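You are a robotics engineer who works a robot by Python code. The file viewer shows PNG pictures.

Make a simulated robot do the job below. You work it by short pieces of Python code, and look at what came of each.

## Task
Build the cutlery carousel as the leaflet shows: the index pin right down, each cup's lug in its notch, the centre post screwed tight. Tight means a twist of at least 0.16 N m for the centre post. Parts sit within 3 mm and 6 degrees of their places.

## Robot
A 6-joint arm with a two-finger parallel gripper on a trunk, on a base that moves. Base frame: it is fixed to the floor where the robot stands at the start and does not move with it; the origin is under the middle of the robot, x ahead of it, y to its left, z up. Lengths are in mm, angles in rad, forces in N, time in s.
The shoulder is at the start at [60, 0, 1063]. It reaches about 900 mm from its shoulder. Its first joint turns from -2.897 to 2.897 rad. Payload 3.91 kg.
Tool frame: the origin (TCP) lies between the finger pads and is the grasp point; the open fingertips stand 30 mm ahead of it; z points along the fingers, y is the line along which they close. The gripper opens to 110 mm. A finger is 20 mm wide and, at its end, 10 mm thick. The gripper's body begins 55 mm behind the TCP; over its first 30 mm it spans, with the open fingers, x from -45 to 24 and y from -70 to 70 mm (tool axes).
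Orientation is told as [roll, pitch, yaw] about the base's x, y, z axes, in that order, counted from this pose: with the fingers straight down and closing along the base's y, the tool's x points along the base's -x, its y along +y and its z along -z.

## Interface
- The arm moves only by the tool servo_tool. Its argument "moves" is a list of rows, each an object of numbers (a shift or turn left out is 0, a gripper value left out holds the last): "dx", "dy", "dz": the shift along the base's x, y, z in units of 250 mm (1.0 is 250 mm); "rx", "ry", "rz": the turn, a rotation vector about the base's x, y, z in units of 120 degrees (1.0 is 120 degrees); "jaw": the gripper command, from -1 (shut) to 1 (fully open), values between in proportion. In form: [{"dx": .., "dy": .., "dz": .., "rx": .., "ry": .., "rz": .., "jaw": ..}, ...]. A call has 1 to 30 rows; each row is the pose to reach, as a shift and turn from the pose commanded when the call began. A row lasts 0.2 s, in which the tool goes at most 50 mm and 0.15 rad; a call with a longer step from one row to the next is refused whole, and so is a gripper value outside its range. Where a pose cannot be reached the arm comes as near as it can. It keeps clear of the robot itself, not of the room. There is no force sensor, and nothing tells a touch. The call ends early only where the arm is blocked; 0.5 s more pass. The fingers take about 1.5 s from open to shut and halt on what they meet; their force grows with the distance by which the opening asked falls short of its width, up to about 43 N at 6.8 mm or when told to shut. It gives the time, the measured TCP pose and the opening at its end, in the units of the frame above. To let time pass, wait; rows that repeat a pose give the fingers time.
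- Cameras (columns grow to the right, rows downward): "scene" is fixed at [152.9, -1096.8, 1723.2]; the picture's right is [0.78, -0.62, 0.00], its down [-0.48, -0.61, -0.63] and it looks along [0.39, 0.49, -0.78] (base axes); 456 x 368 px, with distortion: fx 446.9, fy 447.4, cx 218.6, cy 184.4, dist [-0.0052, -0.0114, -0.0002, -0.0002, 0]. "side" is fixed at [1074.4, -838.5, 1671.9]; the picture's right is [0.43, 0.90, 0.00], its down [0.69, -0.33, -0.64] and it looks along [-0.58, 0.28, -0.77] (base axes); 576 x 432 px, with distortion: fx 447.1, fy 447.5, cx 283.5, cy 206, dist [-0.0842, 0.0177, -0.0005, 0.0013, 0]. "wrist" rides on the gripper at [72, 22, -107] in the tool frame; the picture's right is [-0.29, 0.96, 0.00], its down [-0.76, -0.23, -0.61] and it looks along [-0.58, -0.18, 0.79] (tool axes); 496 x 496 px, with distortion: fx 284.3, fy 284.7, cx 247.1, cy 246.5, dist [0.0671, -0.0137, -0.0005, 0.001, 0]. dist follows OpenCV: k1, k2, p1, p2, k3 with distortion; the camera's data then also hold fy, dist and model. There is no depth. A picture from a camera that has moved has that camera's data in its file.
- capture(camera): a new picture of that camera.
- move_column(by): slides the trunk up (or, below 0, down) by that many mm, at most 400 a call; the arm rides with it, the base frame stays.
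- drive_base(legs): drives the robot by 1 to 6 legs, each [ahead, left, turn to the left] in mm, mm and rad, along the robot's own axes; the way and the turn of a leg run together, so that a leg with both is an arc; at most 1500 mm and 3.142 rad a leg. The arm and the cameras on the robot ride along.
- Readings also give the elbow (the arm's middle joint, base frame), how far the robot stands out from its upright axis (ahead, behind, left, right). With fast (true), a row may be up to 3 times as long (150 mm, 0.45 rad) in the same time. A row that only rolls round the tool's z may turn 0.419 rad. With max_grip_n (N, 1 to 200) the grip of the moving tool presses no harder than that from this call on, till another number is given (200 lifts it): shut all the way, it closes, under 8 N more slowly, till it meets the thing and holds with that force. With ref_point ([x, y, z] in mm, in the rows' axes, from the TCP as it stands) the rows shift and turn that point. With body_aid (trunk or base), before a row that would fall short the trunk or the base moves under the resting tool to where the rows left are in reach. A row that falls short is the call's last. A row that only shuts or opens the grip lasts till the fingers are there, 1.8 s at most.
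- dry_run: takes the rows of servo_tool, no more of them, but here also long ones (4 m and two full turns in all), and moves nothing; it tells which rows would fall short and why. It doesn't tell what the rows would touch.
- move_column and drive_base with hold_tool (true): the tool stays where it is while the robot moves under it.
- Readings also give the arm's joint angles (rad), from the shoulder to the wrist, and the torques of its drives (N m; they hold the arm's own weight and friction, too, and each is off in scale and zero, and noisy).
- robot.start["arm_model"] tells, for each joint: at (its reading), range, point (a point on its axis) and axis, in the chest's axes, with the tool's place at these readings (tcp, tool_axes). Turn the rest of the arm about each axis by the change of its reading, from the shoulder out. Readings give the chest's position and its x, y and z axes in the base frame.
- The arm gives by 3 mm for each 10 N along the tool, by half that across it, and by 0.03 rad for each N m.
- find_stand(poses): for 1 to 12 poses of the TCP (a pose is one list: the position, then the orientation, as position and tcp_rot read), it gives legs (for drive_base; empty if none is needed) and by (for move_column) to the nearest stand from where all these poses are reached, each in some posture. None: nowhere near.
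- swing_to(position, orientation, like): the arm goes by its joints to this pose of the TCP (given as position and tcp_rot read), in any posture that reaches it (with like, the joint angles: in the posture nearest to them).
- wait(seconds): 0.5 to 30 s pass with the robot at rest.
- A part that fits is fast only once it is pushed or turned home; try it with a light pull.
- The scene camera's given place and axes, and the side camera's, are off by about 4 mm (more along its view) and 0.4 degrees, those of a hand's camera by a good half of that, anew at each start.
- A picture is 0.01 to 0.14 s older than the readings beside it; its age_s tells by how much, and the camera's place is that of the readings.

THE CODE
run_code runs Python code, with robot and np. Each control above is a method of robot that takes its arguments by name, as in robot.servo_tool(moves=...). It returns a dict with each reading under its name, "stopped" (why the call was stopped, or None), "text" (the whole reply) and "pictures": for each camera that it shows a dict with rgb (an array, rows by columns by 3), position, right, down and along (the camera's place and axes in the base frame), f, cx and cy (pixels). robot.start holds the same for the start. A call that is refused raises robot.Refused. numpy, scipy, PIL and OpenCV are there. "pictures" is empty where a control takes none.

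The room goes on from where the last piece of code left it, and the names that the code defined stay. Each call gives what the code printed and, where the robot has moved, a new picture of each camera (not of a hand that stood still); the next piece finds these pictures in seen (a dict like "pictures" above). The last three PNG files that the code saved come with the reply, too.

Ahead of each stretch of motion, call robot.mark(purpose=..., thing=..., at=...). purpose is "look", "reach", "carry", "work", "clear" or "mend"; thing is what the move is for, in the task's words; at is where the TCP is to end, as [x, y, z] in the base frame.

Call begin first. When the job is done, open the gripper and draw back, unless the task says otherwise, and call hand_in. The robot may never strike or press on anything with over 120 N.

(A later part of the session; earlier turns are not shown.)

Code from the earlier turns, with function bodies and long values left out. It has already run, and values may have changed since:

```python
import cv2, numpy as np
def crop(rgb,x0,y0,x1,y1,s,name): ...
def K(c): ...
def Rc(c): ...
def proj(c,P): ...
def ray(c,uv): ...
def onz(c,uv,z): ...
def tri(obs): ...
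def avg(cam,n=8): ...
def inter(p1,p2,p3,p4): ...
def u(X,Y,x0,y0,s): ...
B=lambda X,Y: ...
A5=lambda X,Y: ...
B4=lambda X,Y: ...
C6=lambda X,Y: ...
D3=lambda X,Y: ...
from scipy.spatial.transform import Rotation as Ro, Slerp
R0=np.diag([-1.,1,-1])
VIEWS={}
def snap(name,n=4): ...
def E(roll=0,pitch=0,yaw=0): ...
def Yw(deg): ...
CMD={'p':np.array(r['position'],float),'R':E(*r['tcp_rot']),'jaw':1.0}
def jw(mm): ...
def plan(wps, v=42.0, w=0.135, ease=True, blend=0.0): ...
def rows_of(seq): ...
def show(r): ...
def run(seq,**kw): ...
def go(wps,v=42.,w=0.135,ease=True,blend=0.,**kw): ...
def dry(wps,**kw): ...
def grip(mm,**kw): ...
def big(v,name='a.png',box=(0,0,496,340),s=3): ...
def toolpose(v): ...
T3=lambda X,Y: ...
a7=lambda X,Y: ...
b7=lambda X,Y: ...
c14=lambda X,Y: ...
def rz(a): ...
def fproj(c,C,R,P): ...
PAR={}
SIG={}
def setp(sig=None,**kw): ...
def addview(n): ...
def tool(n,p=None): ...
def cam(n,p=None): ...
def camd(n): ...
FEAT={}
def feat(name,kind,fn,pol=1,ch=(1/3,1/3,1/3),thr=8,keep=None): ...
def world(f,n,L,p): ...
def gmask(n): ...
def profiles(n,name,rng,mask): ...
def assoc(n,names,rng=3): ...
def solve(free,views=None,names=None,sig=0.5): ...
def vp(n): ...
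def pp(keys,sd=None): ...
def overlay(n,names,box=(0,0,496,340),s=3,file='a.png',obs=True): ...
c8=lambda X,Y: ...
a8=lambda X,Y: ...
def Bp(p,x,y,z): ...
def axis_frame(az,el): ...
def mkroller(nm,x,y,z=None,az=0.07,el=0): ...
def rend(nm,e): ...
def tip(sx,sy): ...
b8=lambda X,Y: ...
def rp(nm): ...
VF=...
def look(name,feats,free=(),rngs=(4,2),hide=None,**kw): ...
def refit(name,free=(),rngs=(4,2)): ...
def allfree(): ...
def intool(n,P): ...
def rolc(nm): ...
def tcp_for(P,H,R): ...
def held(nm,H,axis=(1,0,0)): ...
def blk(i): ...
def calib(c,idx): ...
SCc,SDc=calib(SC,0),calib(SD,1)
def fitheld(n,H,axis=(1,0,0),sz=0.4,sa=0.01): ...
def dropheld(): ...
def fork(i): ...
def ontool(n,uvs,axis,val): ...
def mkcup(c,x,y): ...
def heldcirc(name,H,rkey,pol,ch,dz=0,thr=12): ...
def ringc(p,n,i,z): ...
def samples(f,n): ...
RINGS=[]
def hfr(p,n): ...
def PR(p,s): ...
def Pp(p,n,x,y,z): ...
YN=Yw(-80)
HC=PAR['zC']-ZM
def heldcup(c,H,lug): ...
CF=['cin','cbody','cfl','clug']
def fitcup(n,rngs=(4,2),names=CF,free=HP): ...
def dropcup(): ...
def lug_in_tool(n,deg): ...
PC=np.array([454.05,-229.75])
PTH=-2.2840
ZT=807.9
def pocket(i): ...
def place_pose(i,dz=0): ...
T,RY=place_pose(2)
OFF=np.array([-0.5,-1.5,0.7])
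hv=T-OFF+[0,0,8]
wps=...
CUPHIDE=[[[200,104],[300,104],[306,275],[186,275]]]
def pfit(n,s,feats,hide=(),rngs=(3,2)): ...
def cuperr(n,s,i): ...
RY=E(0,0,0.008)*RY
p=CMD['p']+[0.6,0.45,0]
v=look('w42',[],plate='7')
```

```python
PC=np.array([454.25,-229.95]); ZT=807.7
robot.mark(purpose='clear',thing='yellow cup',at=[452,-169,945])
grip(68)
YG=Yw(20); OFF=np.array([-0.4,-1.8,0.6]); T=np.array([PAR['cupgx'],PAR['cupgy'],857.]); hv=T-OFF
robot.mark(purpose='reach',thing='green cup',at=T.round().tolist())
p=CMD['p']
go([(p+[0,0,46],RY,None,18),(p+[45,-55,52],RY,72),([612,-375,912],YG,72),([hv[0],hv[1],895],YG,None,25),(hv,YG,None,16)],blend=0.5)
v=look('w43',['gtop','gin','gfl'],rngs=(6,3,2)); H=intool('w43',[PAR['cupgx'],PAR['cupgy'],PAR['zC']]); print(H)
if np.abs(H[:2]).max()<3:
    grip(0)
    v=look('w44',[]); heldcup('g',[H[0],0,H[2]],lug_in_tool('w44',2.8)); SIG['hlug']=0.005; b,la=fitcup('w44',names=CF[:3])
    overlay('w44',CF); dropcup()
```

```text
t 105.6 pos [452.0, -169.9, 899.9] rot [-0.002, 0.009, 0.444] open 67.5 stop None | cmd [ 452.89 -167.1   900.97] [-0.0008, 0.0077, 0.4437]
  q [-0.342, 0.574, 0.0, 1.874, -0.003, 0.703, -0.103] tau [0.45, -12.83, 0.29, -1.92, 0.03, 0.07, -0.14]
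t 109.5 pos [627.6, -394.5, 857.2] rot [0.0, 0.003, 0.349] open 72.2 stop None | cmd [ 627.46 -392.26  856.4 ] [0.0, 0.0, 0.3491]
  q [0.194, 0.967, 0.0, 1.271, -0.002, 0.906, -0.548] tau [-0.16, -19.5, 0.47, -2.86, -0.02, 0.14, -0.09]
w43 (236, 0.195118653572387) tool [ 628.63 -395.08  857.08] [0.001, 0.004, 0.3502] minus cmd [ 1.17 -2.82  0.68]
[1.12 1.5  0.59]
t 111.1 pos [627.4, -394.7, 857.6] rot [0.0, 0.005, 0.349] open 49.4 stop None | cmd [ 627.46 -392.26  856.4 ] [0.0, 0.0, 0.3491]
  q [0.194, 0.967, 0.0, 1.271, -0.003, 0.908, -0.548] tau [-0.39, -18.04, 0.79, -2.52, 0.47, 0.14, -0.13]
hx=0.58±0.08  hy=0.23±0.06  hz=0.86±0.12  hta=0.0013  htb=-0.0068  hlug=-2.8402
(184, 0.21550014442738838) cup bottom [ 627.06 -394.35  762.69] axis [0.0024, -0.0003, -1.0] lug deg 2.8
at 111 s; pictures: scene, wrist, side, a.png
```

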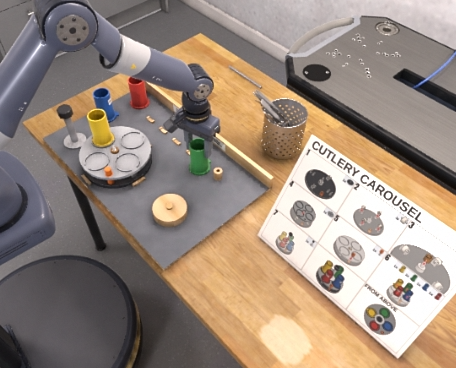

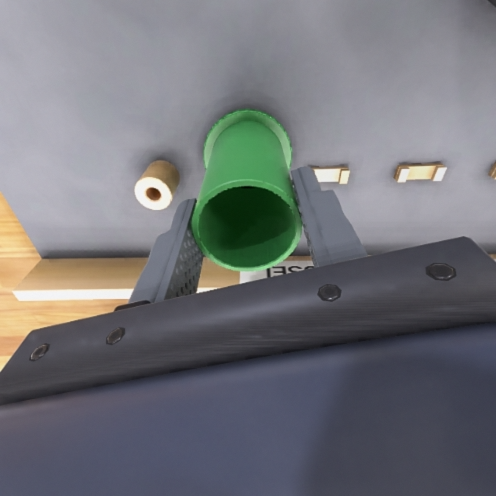

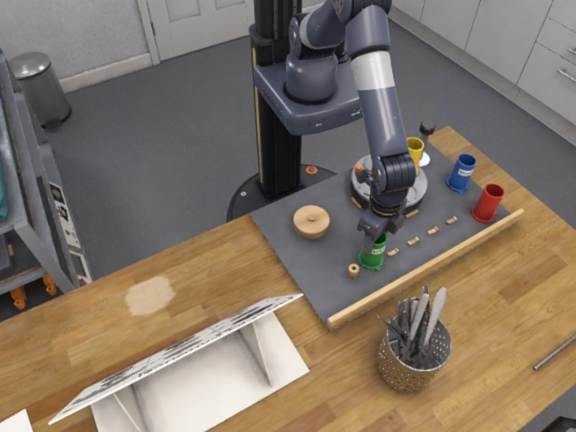

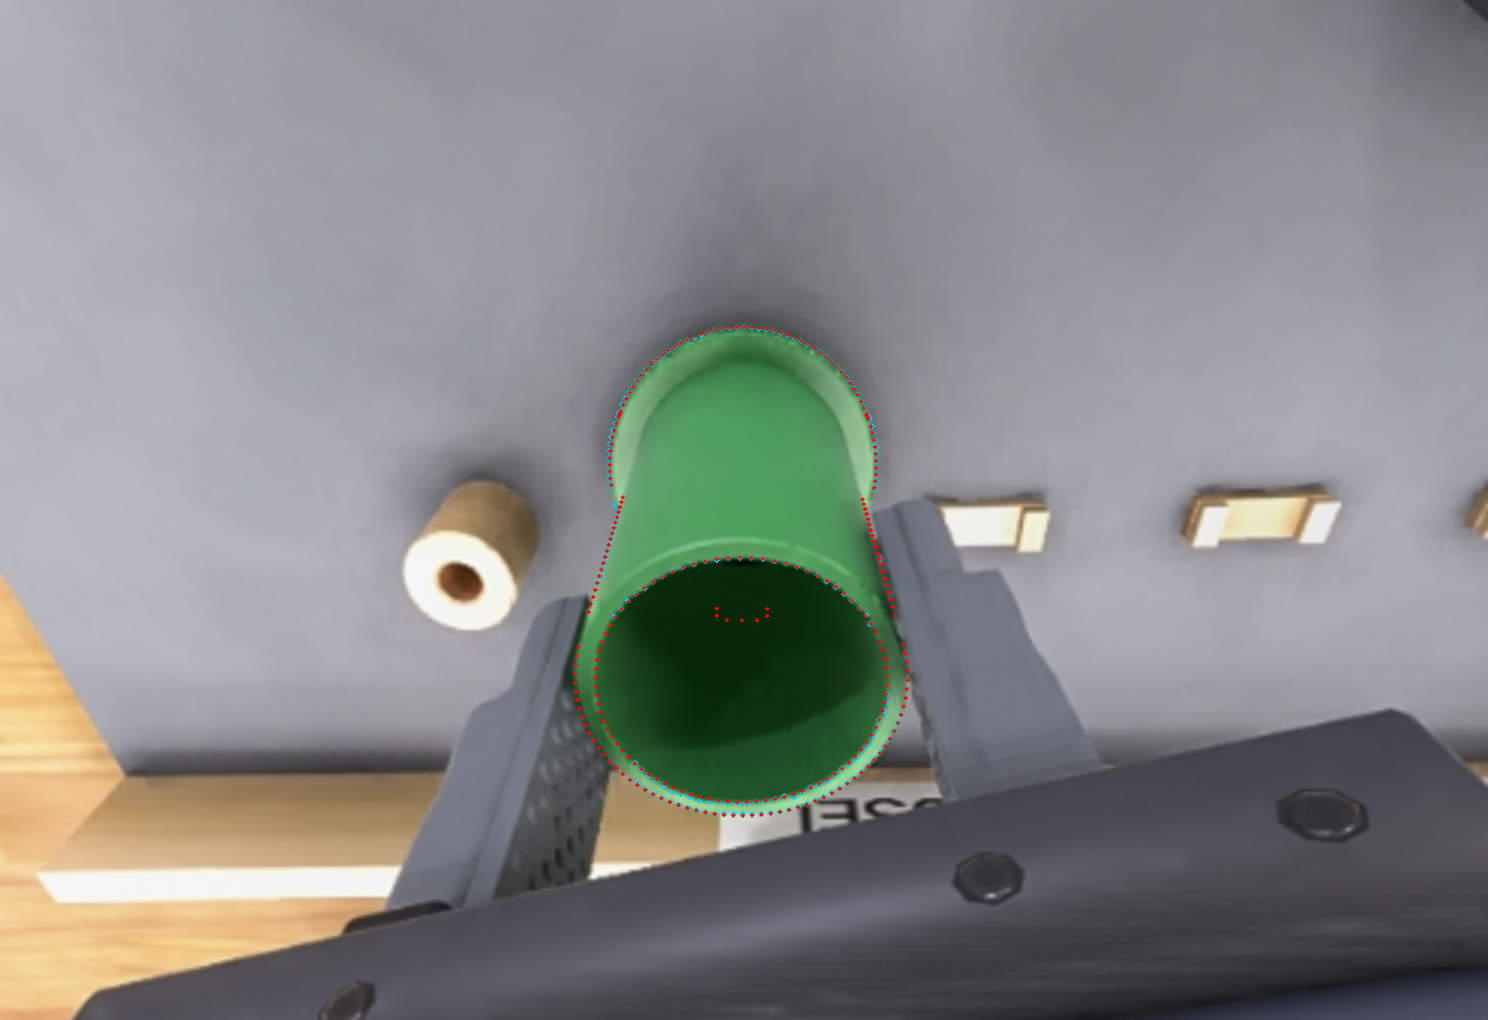

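```python
T,RY=place_pose(1); print(T,np.degrees(RY.as_euler('xyz')))
assert np.linalg.norm(T[:2]-[514,-226])<5
OFF=np.array([-0.1,-2.2,0.7]); hv=T-OFF+[0,0,8]
robot.mark(purpose='carry',thing='green cup into its pocket',at=T.round().tolist())
p=CMD['p']
go([(p+[0,0,25],YG,None,18),([595,-345,925],YG,None,35),([522,-238,930],RY),([hv[0],hv[1],924],RY,None,15),(hv,RY,None,9)],blend=0.6)
def newplate(s):
    setp(0.4,**{'px'+s:PC[0],'py'+s:PC[1],'zt'+s:ZT}); setp(0.003,**{'pth'+s:PTH})
newplate('8'); v=look('w45',[],plate='8'); overlay('w45',['plate','stud','bush2']+RINGS+CF);
```

```text
[ 514.72 -225.63  903.15] [ 0.08  0.39 21.4 ]
t 113.6 pos [514.4, -224.9, 911.8] rot [0.003, 0.012, 0.373] open 49.4 stop None | cmd [ 514.82 -223.43  910.45] [0.0013, 0.0068, 0.3736]
  q [-0.162, 0.634, 0.0, 1.712, 0.002, 0.805, -0.216] tau [0.88, -14.73, 0.5, -2.65, 0.11, 0.02, -0.14]
at 114 s; pictures: scene, wrist, side, a.png
```

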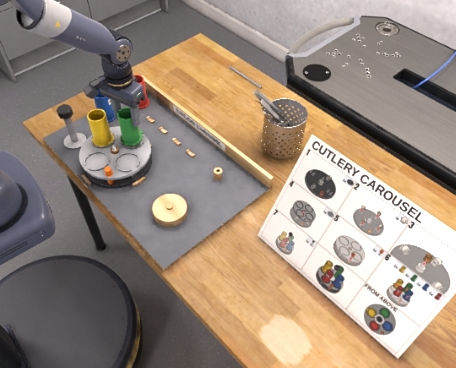

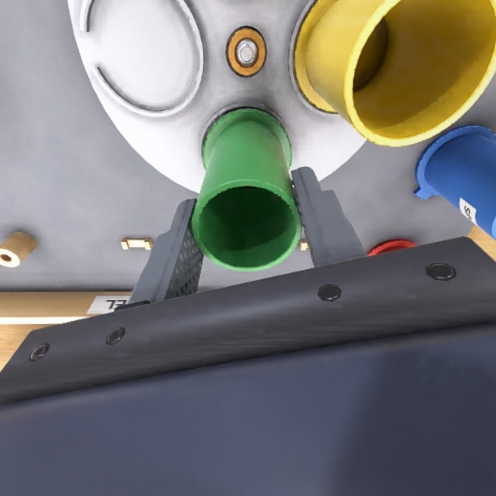

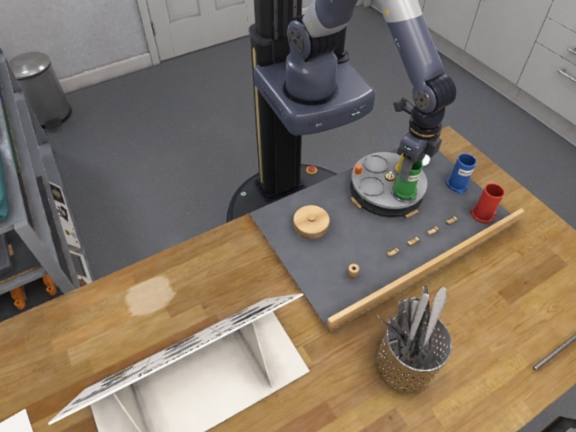

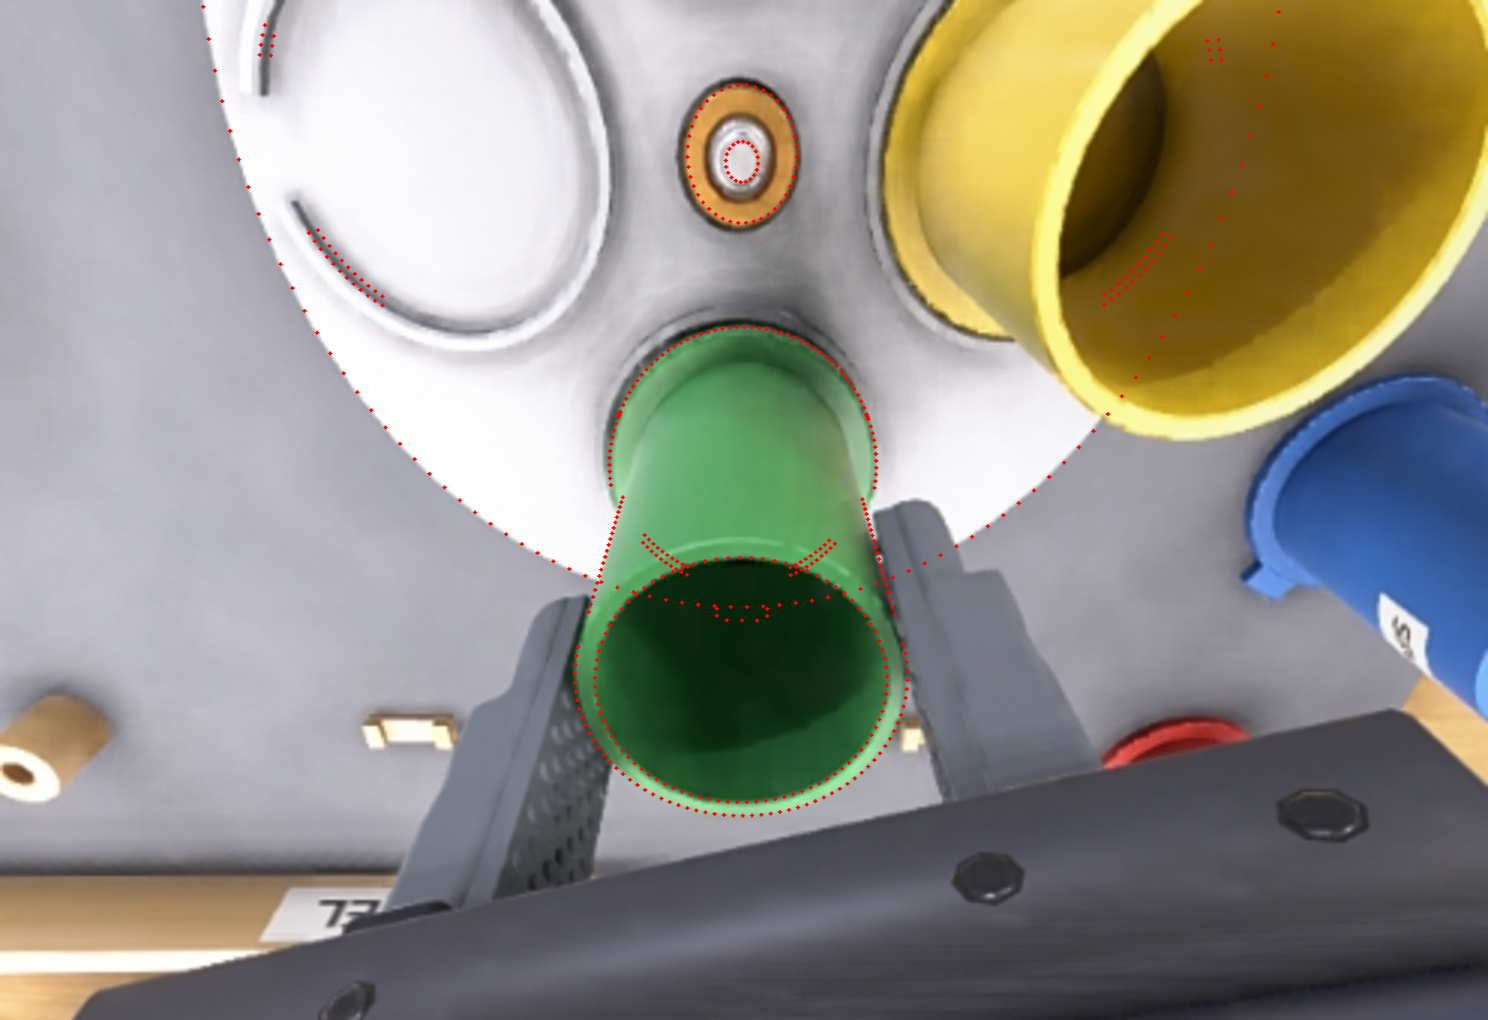

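```python
RT={}
for i in range(4):
    for nm,src,pol,sgn in (('to','ot',1,1),('ti','it',-1,-1)):
        feat(f'ring{i}{nm}','circ',FEAT[f'ring{i}{src}']['fn'],pol,thr=7); FEAT[f'ring{i}{nm}']['keep2']=lambda L,d,sgn=sgn:(d*sgn<0.33)&(L[:,0]<.92)
    RT[i]=[f'ring{i}{k}' for k in ('ot','ob','it','ib','to','ti')]
pfit('w45','8',['plate','bush2','stud']+RT[0]+['ring2to'],hide=[[[296,0],[496,0],[496,150],[360,142],[335,110],[300,90]]])
e,ea=cuperr('w45','8',1)
overlay('w45',VF['w45']+CF[:3]+['ring1to'],(60,0,400,210),4);
s=avg('side',4); crop(s['rgb'],380,160,435,215,14,'b.png')
```

```text
w45 (286, 0.1642113754731682) tool [ 514.06 -224.45  911.97] [0.0029, 0.0101, 0.3727] minus cmd [-0.76 -1.03  1.52]
px8=454.39±0.07  py8=-229.82±0.07  zt8=807.41±0.31  pth8=-2.2821
hx=0.51±0.08  hy=0.23±0.05  hz=0.87±0.12  hta=0.0026  htb=-0.0069  hlug=-2.8402
(187, 0.24374184952569866) cup bottom [ 513.19 -224.51  816.52] axis [-0.0032, -0.0009, -1.0] lug deg 4.08
to go [ 1.07 -0.87 -9.1 ] turn deg 0.16
at 114 s; pictures: a.png, b.png
```

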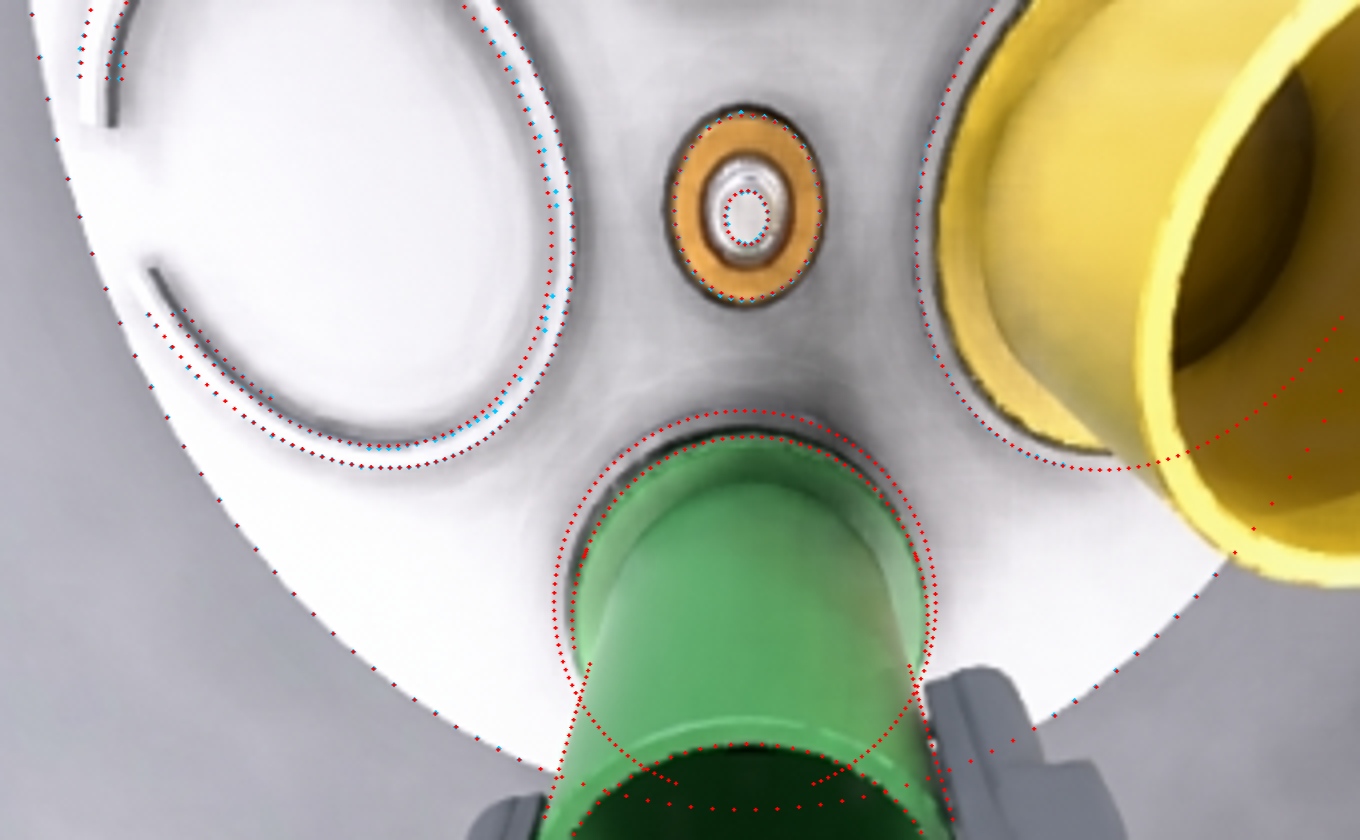

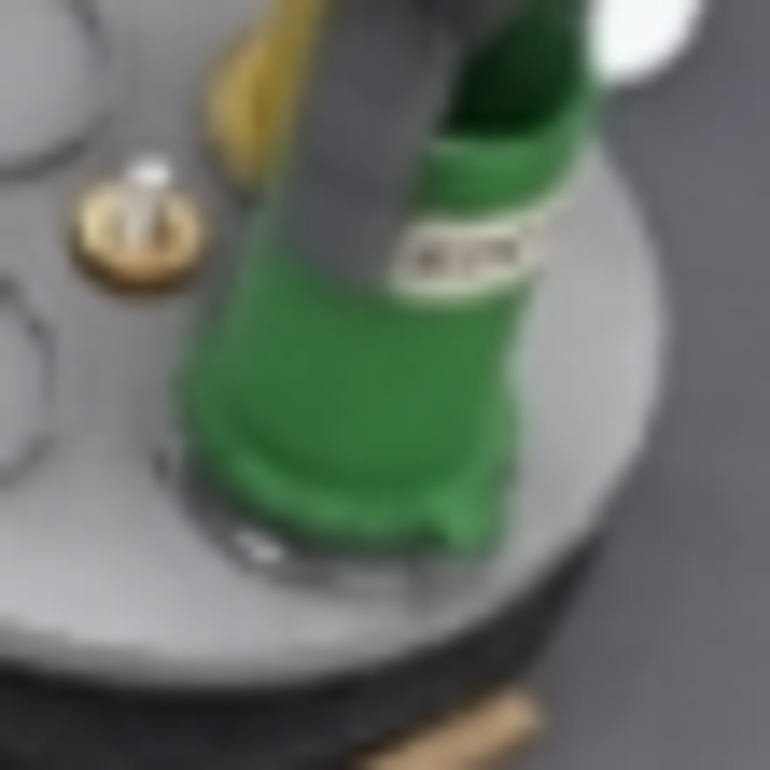

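```python
p=CMD['p']+[0.85,-0.6,0]
go([(p+[0,0,-1.5],RY,None,1.6),(p+[0,0,-10.2],RY,None,3)],ease=False)
newplate('9'); v=look('w46',[],plate='9'); pfit('w46','9',['plate','bush2','stud']+RT[0]+['ring2to'],hide=[[[296,0],[496,0],[496,160],[360,152],[335,115],[300,90]]])
e,ea=cuperr('w46','9',1); crop(v['rgb'],190,90,320,200,8,'a.png')
s=avg('side',4); crop(s['rgb'],380,160,435,215,14,'b.png')
```

```text
t 114.8 pos [514.9, -225.6, 904.1] rot [-0.001, 0.009, 0.373] open 49.4 stop None | cmd [ 515.67 -224.03  900.25] [0.0013, 0.0068, 0.3736]
  q [-0.162, 0.654, 0.0, 1.714, -0.002, 0.782, -0.215] tau [0.16, -11.41, 0.3, -2.07, 0.17, -0.55, -0.18]
w46 (281, 0.1779637110969465) tool [ 514.58 -225.23  903.34] [-0.0, 0.0087, 0.3729] minus cmd [-1.1  -1.2   3.09]
px9=454.39±0.07  py9=-229.80±0.07  zt9=807.73±0.31  pth9=-2.2803
hx=0.49±0.08  hy=0.23±0.06  hz=0.90±0.12  hta=0.0026  htb=-0.0092  hlug=-2.8402
(186, 0.29219555144473924) cup bottom [ 514.16 -225.42  807.85] axis [0.0014, -0.0023, -1.0] lug deg 4.1
to go [ 0.09  0.17 -0.12] turn deg 0.25
at 115 s; pictures: scene, wrist, side, a.png, b.png
```

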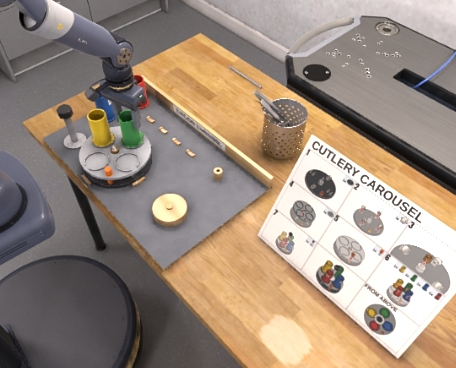

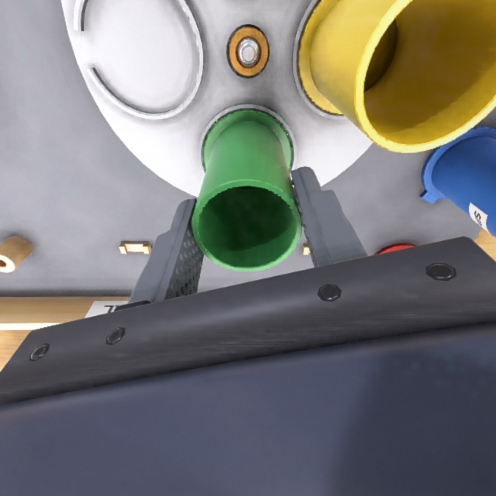

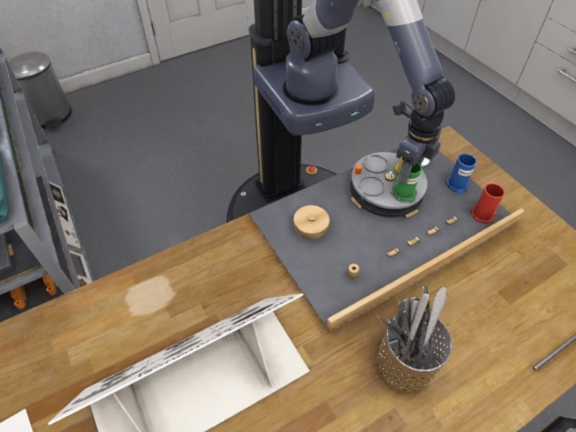

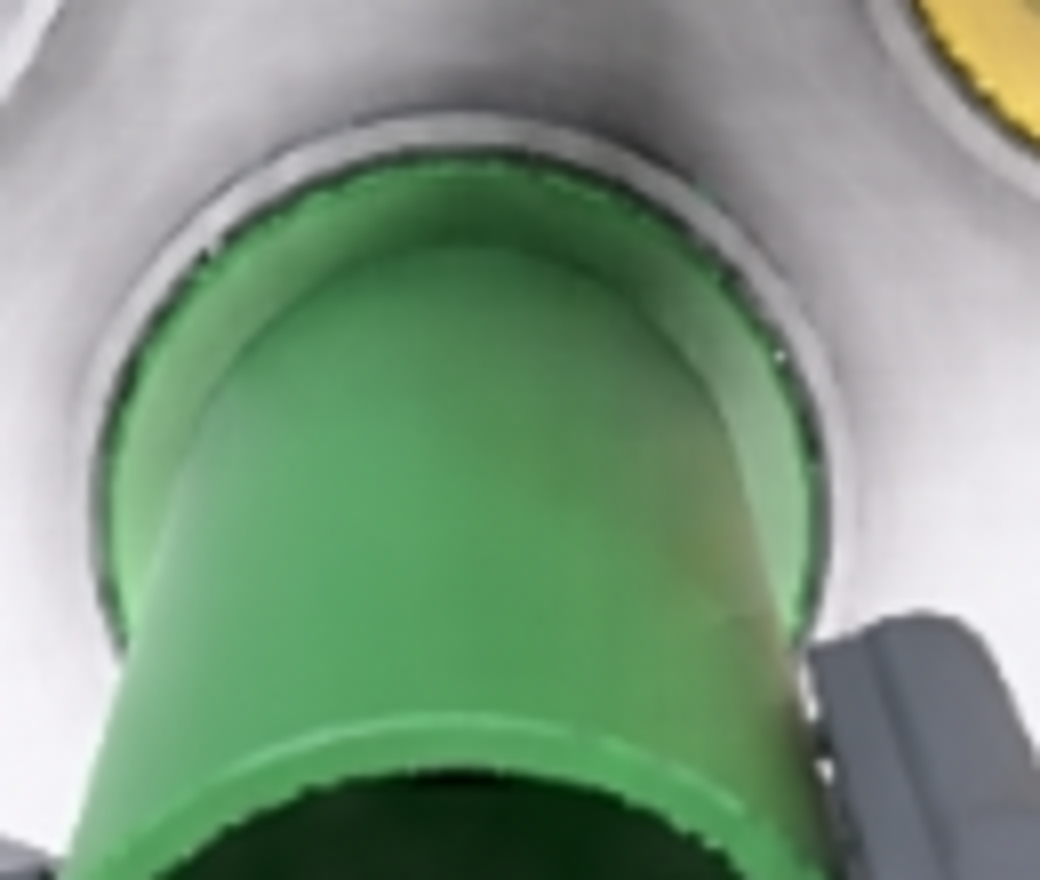

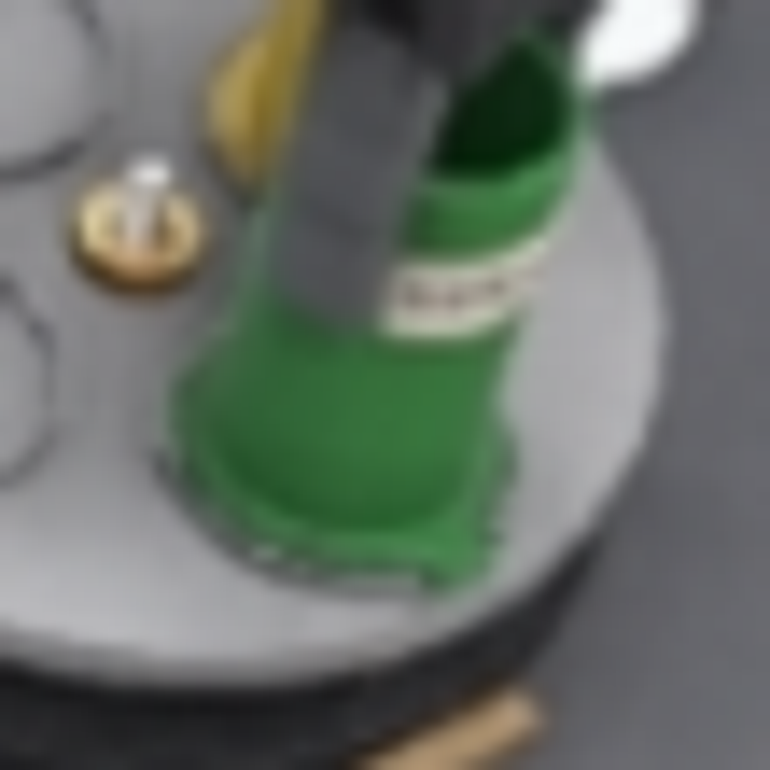

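```python
robot.mark(purpose='clear',thing='green cup',at=[514,-225,945])
grip(66)
YB=Yw(12); OFF=np.array([-0.6,-1.4,0.6]); T=np.array([PAR['cupbx'],PAR['cupby'],857.]); hv=T-OFF; print(T)
assert np.linalg.norm(T[:2]-[524,-40])<4
robot.mark(purpose='reach',thing='blue cup',at=T.round().tolist())
p=CMD['p']
go([(p+[0,0,47],RY,None,18),([521,-150,952],YB,72),([524,-58,918],YB,72),([hv[0],hv[1],897],YB,None,22),(hv,YB,None,16)],blend=0.5)
v=look('w47',['btop','bin','bfl'],rngs=(6,3,2)); H=intool('w47',[PAR['cupbx'],PAR['cupby'],PAR['zC']]); print(H)
if np.abs(H[:2]).max()<3:
    grip(0)
    v=look('w48',[]); heldcup('b',[H[0],0,H[2]],lug_in_tool('w48',-23.6)); SIG['hlug']=0.005; b,la=fitcup('w48',names=CF[:3])
    overlay('w48',CF); dropcup()
# cross-check of the lug in two other views
for n,cs in (('w24',[T3(1316,324),T3(1403,346)]),('w45',[T3(1241,579),T3(1272,599)])):
    L=onz(camd(n),cs,767)[:,:2]-[PAR['cupbx'],PAR['cupby']]; print(n,np.degrees(np.arctan2(L[:,1],L[:,0])),np.linalg.norm(L,axis=1))
```

```text
t 115.6 pos [514.4, -225.2, 900.6] rot [-0.001, 0.009, 0.373] open 66.3 stop None | cmd [ 515.67 -224.03  900.25] [0.0013, 0.0068, 0.3736]
  q [-0.161, 0.66, 0.0, 1.716, -0.002, 0.775, -0.215] tau [-0.17, -14.95, 0.35, -2.75, 0.07, 0.16, -0.09]
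[524.36 -39.98 857.  ]
t 118.5 pos [523.2, -38.4, 856.6] rot [-0.001, 0.004, 0.209] open 71.4 stop None | cmd [524.96 -38.58 856.4 ] [0.0, 0.0, 0.2094]
  q [-0.546, 0.885, 0.0, 1.452, 0.002, 0.808, 0.33] tau [-0.19, -18.14, 0.87, -2.26, 0.07, -0.02, -0.06]
w47 (227, 0.24500028790044842) tool [524.91 -39.75 856.04] [-0.001, 0.0056, 0.2095] minus cmd [-0.05 -1.17 -0.36]
[ 0.59 -0.11 -0.45]
t 120.2 pos [525.1, -39.1, 857.0] rot [0.0, 0.004, 0.209] open 49.8 stop None | cmd [524.96 -38.58 856.4 ] [0.0, 0.0, 0.2094]
  q [-0.546, 0.885, 0.0, 1.452, 0.002, 0.81, 0.33] tau [-0.28, -17.35, 0.87, -2.62, 0.17, -0.17, -0.14]
hx=0.89±0.08  hy=0.24±0.06  hz=-0.21±0.11  hta=0.0050  htb=-0.0065  hlug=-2.5204
(183, 0.25962253209262426) cup bottom [525.17 -39.73 762.54] axis [0.0036, -0.0052, -1.0] lug deg -23.6
w24 [-37.51 -13.12] [37.72 37.96]
w45 [-38.19 -16.92] [38.09 37.74]
at 120 s; pictures: scene, wrist, side, a.png
```

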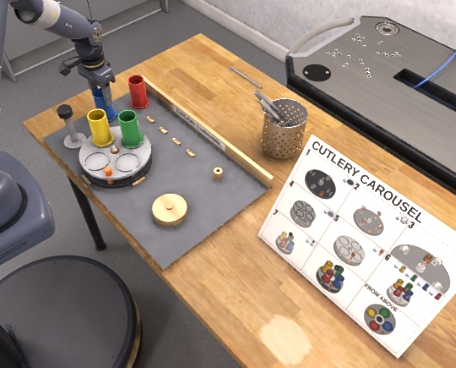

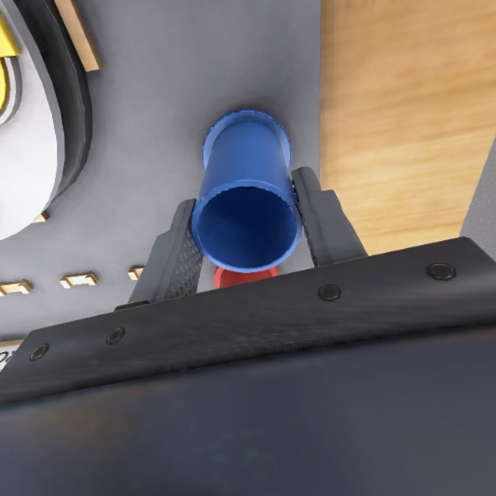

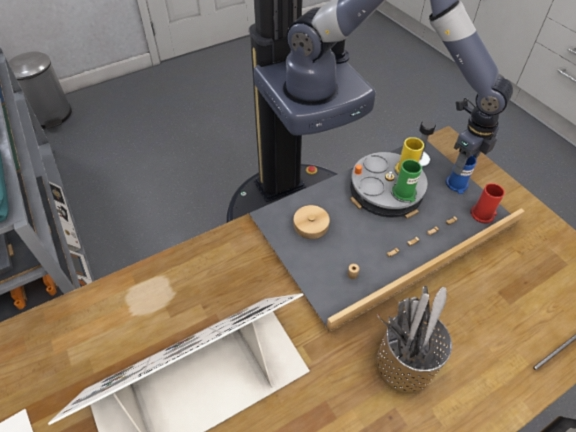

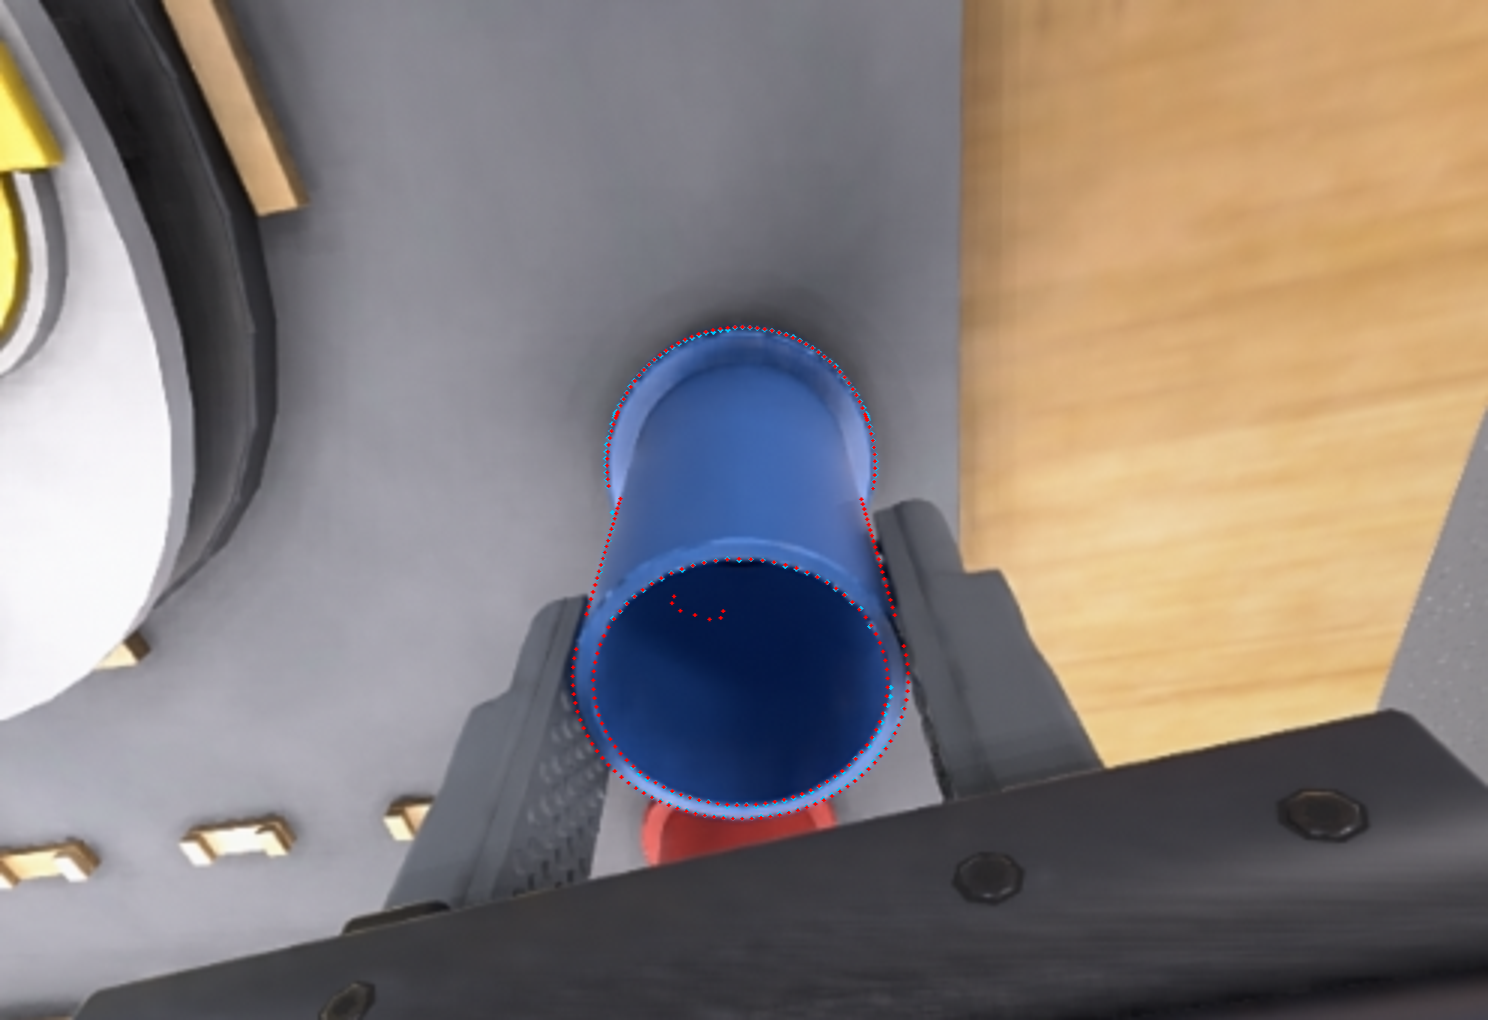

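```python
PC=np.array([454.35,-229.85]); PTH=-2.2825
T,RY=place_pose(0); print(T,np.degrees(RY.as_euler('xyz')))
assert np.linalg.norm(T[:2]-[458.6,-290])<5
OFF=np.array([-0.4,-1.6,0.8]); hv=T-OFF+[0,0,8]
robot.mark(purpose='carry',thing='blue cup into its pocket',at=T.round().tolist())
p=CMD['p']
wps=[(p+[0,0,25],YB,None,18),([524,-52,960],YB),([514,-100,1014],Yw(0)),([464,-272,1016],RY),([hv[0],hv[1],990],RY,None,32),([hv[0],hv[1],930],RY,None,30),(hv,RY,None,11)]
dry(wps); go(wps,blend=0.5)
newplate('10'); v=look('w49',[],plate='10'); overlay('w49',['plate','stud','bush2']+RT[3]+['ring0to','ring1to','ring2to']+CF);
```

```text
[ 459.15 -290.53  902.08] [  0.29   0.37 -50.18]
every row is in reach
t 124.3 pos [456.7, -290.6, 910.8] rot [0.0, 0.011, -0.87] open 49.6 stop None | cmd [ 459.55 -288.93  909.28] [0.005, 0.0065, -0.8758]
  q [0.003, 0.524, 0.0, 1.922, 0.014, 0.703, 0.852] tau [0.07, -12.93, 0.72, -2.41, 0.04, -0.05, -0.03]
at 124 s; pictures: scene, wrist, side, a.png
```

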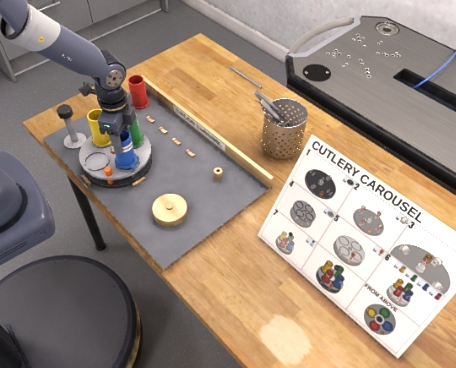

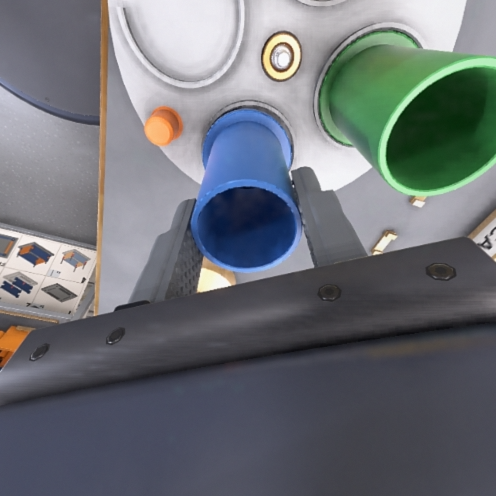

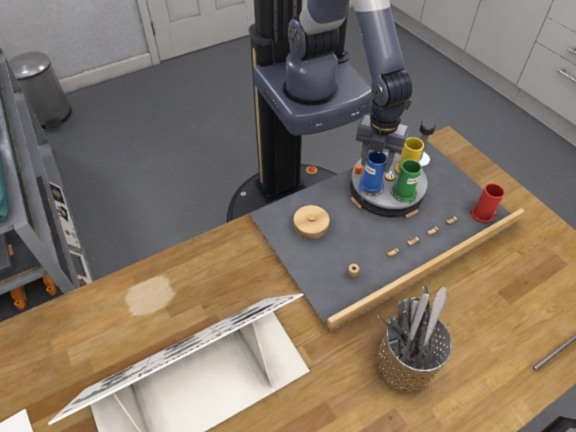

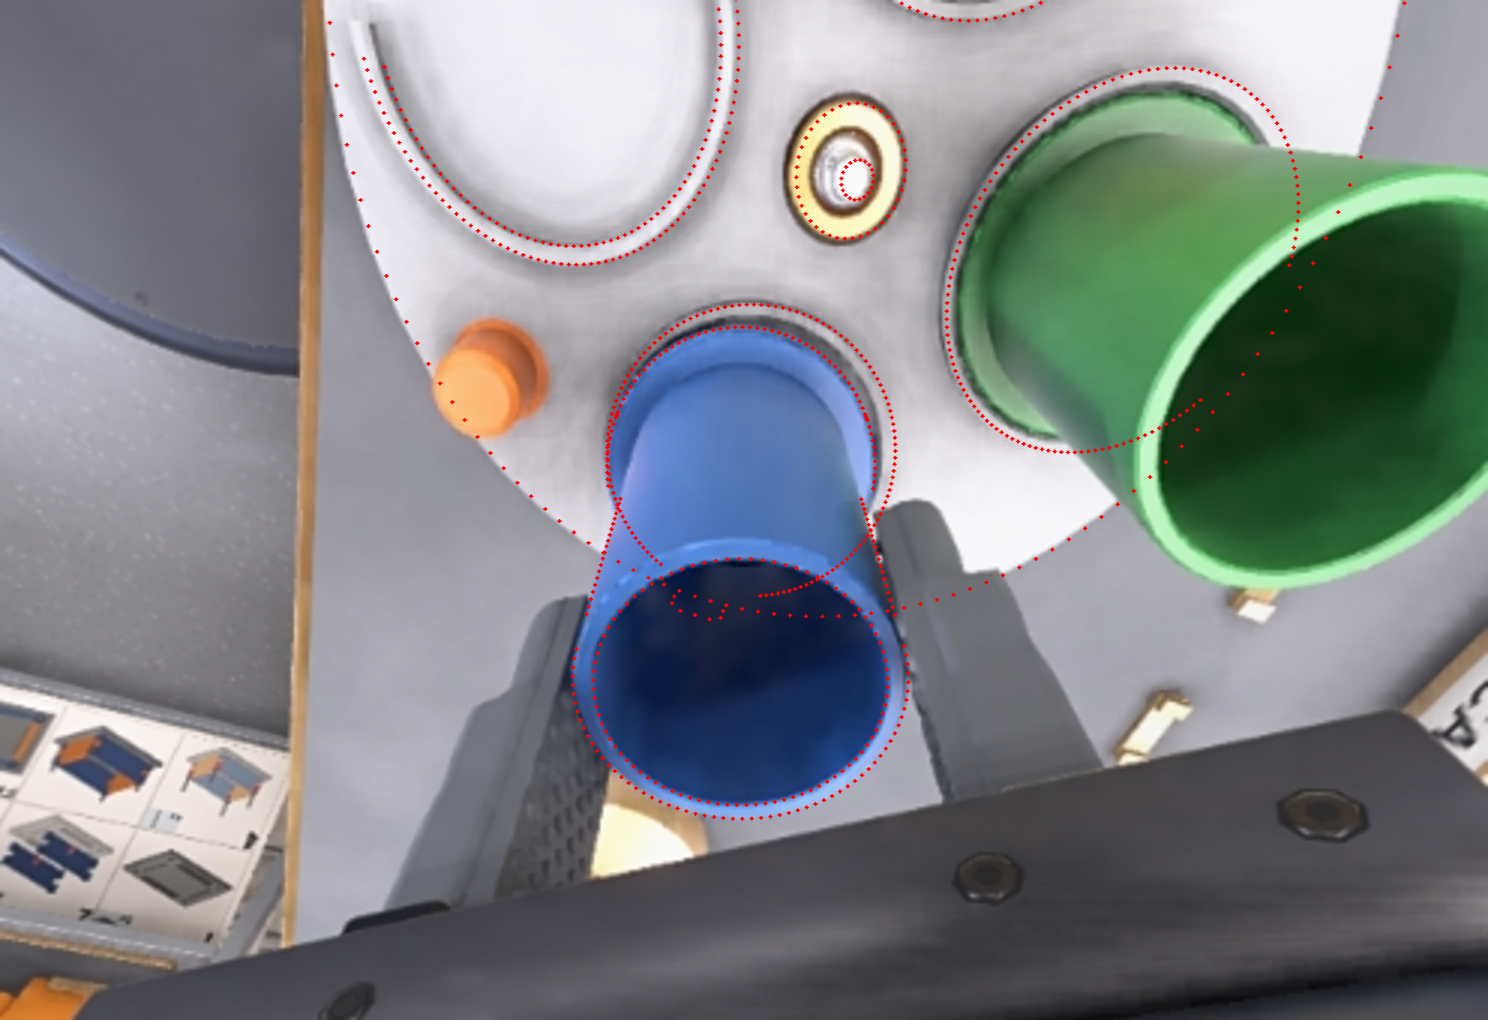

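```python
HID=[[[350,45],[496,45],[496,200],[380,200],[350,135]],[[140,104],[185,104],[185,150],[140,150]]]
pfit('w49','10',['plate','bush2','stud']+RT[3]+['ring2to','ring1to'],hide=HID)
e,ea=cuperr('w49','10',0)
s=avg('scene',4); crop(s['rgb'],100,130,155,185,14,'b.png')
```

```text
w49 (299, 0.1520389784687941) tool [ 458.25 -290.71  911.3 ] [0.0007, 0.0095, -0.871] minus cmd [-1.3  -1.78  2.03]
px10=454.47±0.07  py10=-229.85±0.06  zt10=807.76±0.30  pth10=-2.2806
hx=0.79±0.08  hy=0.21±0.05  hz=0.09±0.11  hta=0.0061  htb=-0.0066  hlug=-2.5204
(191, 0.21184086428241683) cup bottom [ 457.34 -290.1   816.63] axis [-0.006, -0.0013, -1.0] lug deg -85.5
to go [ 1.67  0.39 -8.87] turn deg -0.17
at 124 s; pictures: b.png
```

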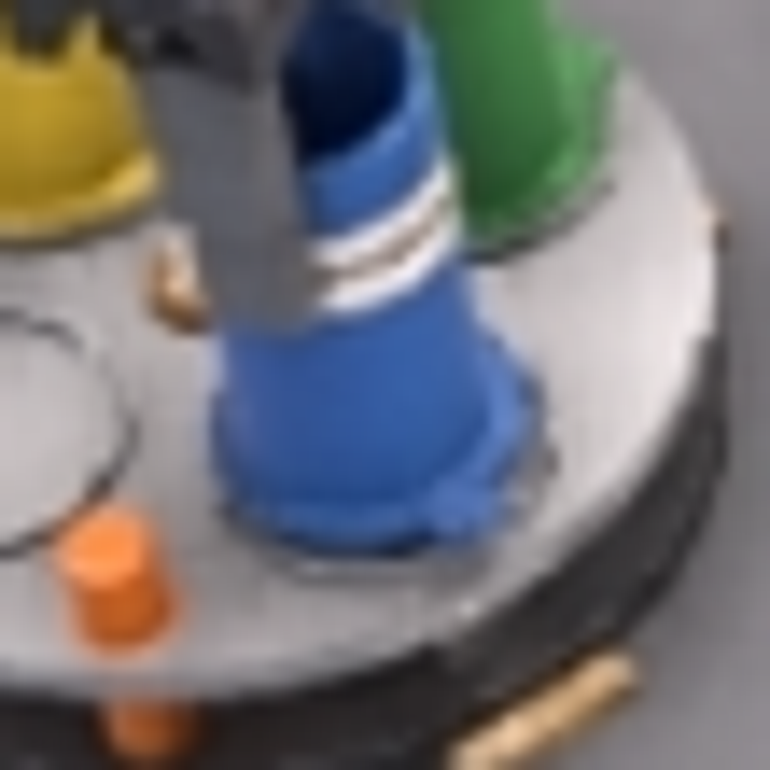

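```python
p=CMD['p']+[1.25,0.3,0]
go([(p+[0,0,-1.5],RY,None,1.6),(p+[0,0,-9.5],RY,None,3)],ease=False)
newplate('11'); v=look('w50',[],plate='11'); pfit('w50','11',['plate','bush2','stud']+RT[3]+['ring2to','ring1to'],hide=HID)
e,ea=cuperr('w50','11',0); crop(v['rgb'],190,90,320,200,8,'a.png')
s=avg('scene',4); crop(s['rgb'],100,130,155,185,14,'b.png')
print('red lug from the side camera',onz(SDc,[u(385,465,465,175,12)],766)[0,:2]-[PAR['cuprx'],PAR['cupry']])
```

```text
t 125.2 pos [459.1, -288.8, 902.3] rot [0.004, 0.007, -0.871] open 49.6 stop None | cmd [ 460.8  -288.63  899.78] [0.005, 0.0065, -0.8758]
  q [0.003, 0.548, 0.0, 1.923, 0.012, 0.672, 0.853] tau [0.35, -10.81, 0.74, -1.33, 0.1, -0.01, -0.13]
w50 (288, 0.16050517579771423) tool [ 458.9  -290.38  902.45] [0.004, 0.0063, -0.8712] minus cmd [-1.9  -1.76  2.68]
px11=454.55±0.07  py11=-229.84±0.06  zt11=807.54±0.30  pth11=-2.2796
hx=0.81±0.08  hy=0.21±0.05  hz=0.10±0.11  hta=0.0064  htb=-0.0094  hlug=-2.5204
(189, 0.23559491963248375) cup bottom [ 458.56 -290.01  807.77] axis [0.0001, -0.004, -1.0] lug deg -85.51
to go [ 0.58  0.31 -0.22] turn deg -0.1
red lug from the side camera [17.6  35.69]
at 125 s; pictures: scene, wrist, side, a.png, b.png
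```

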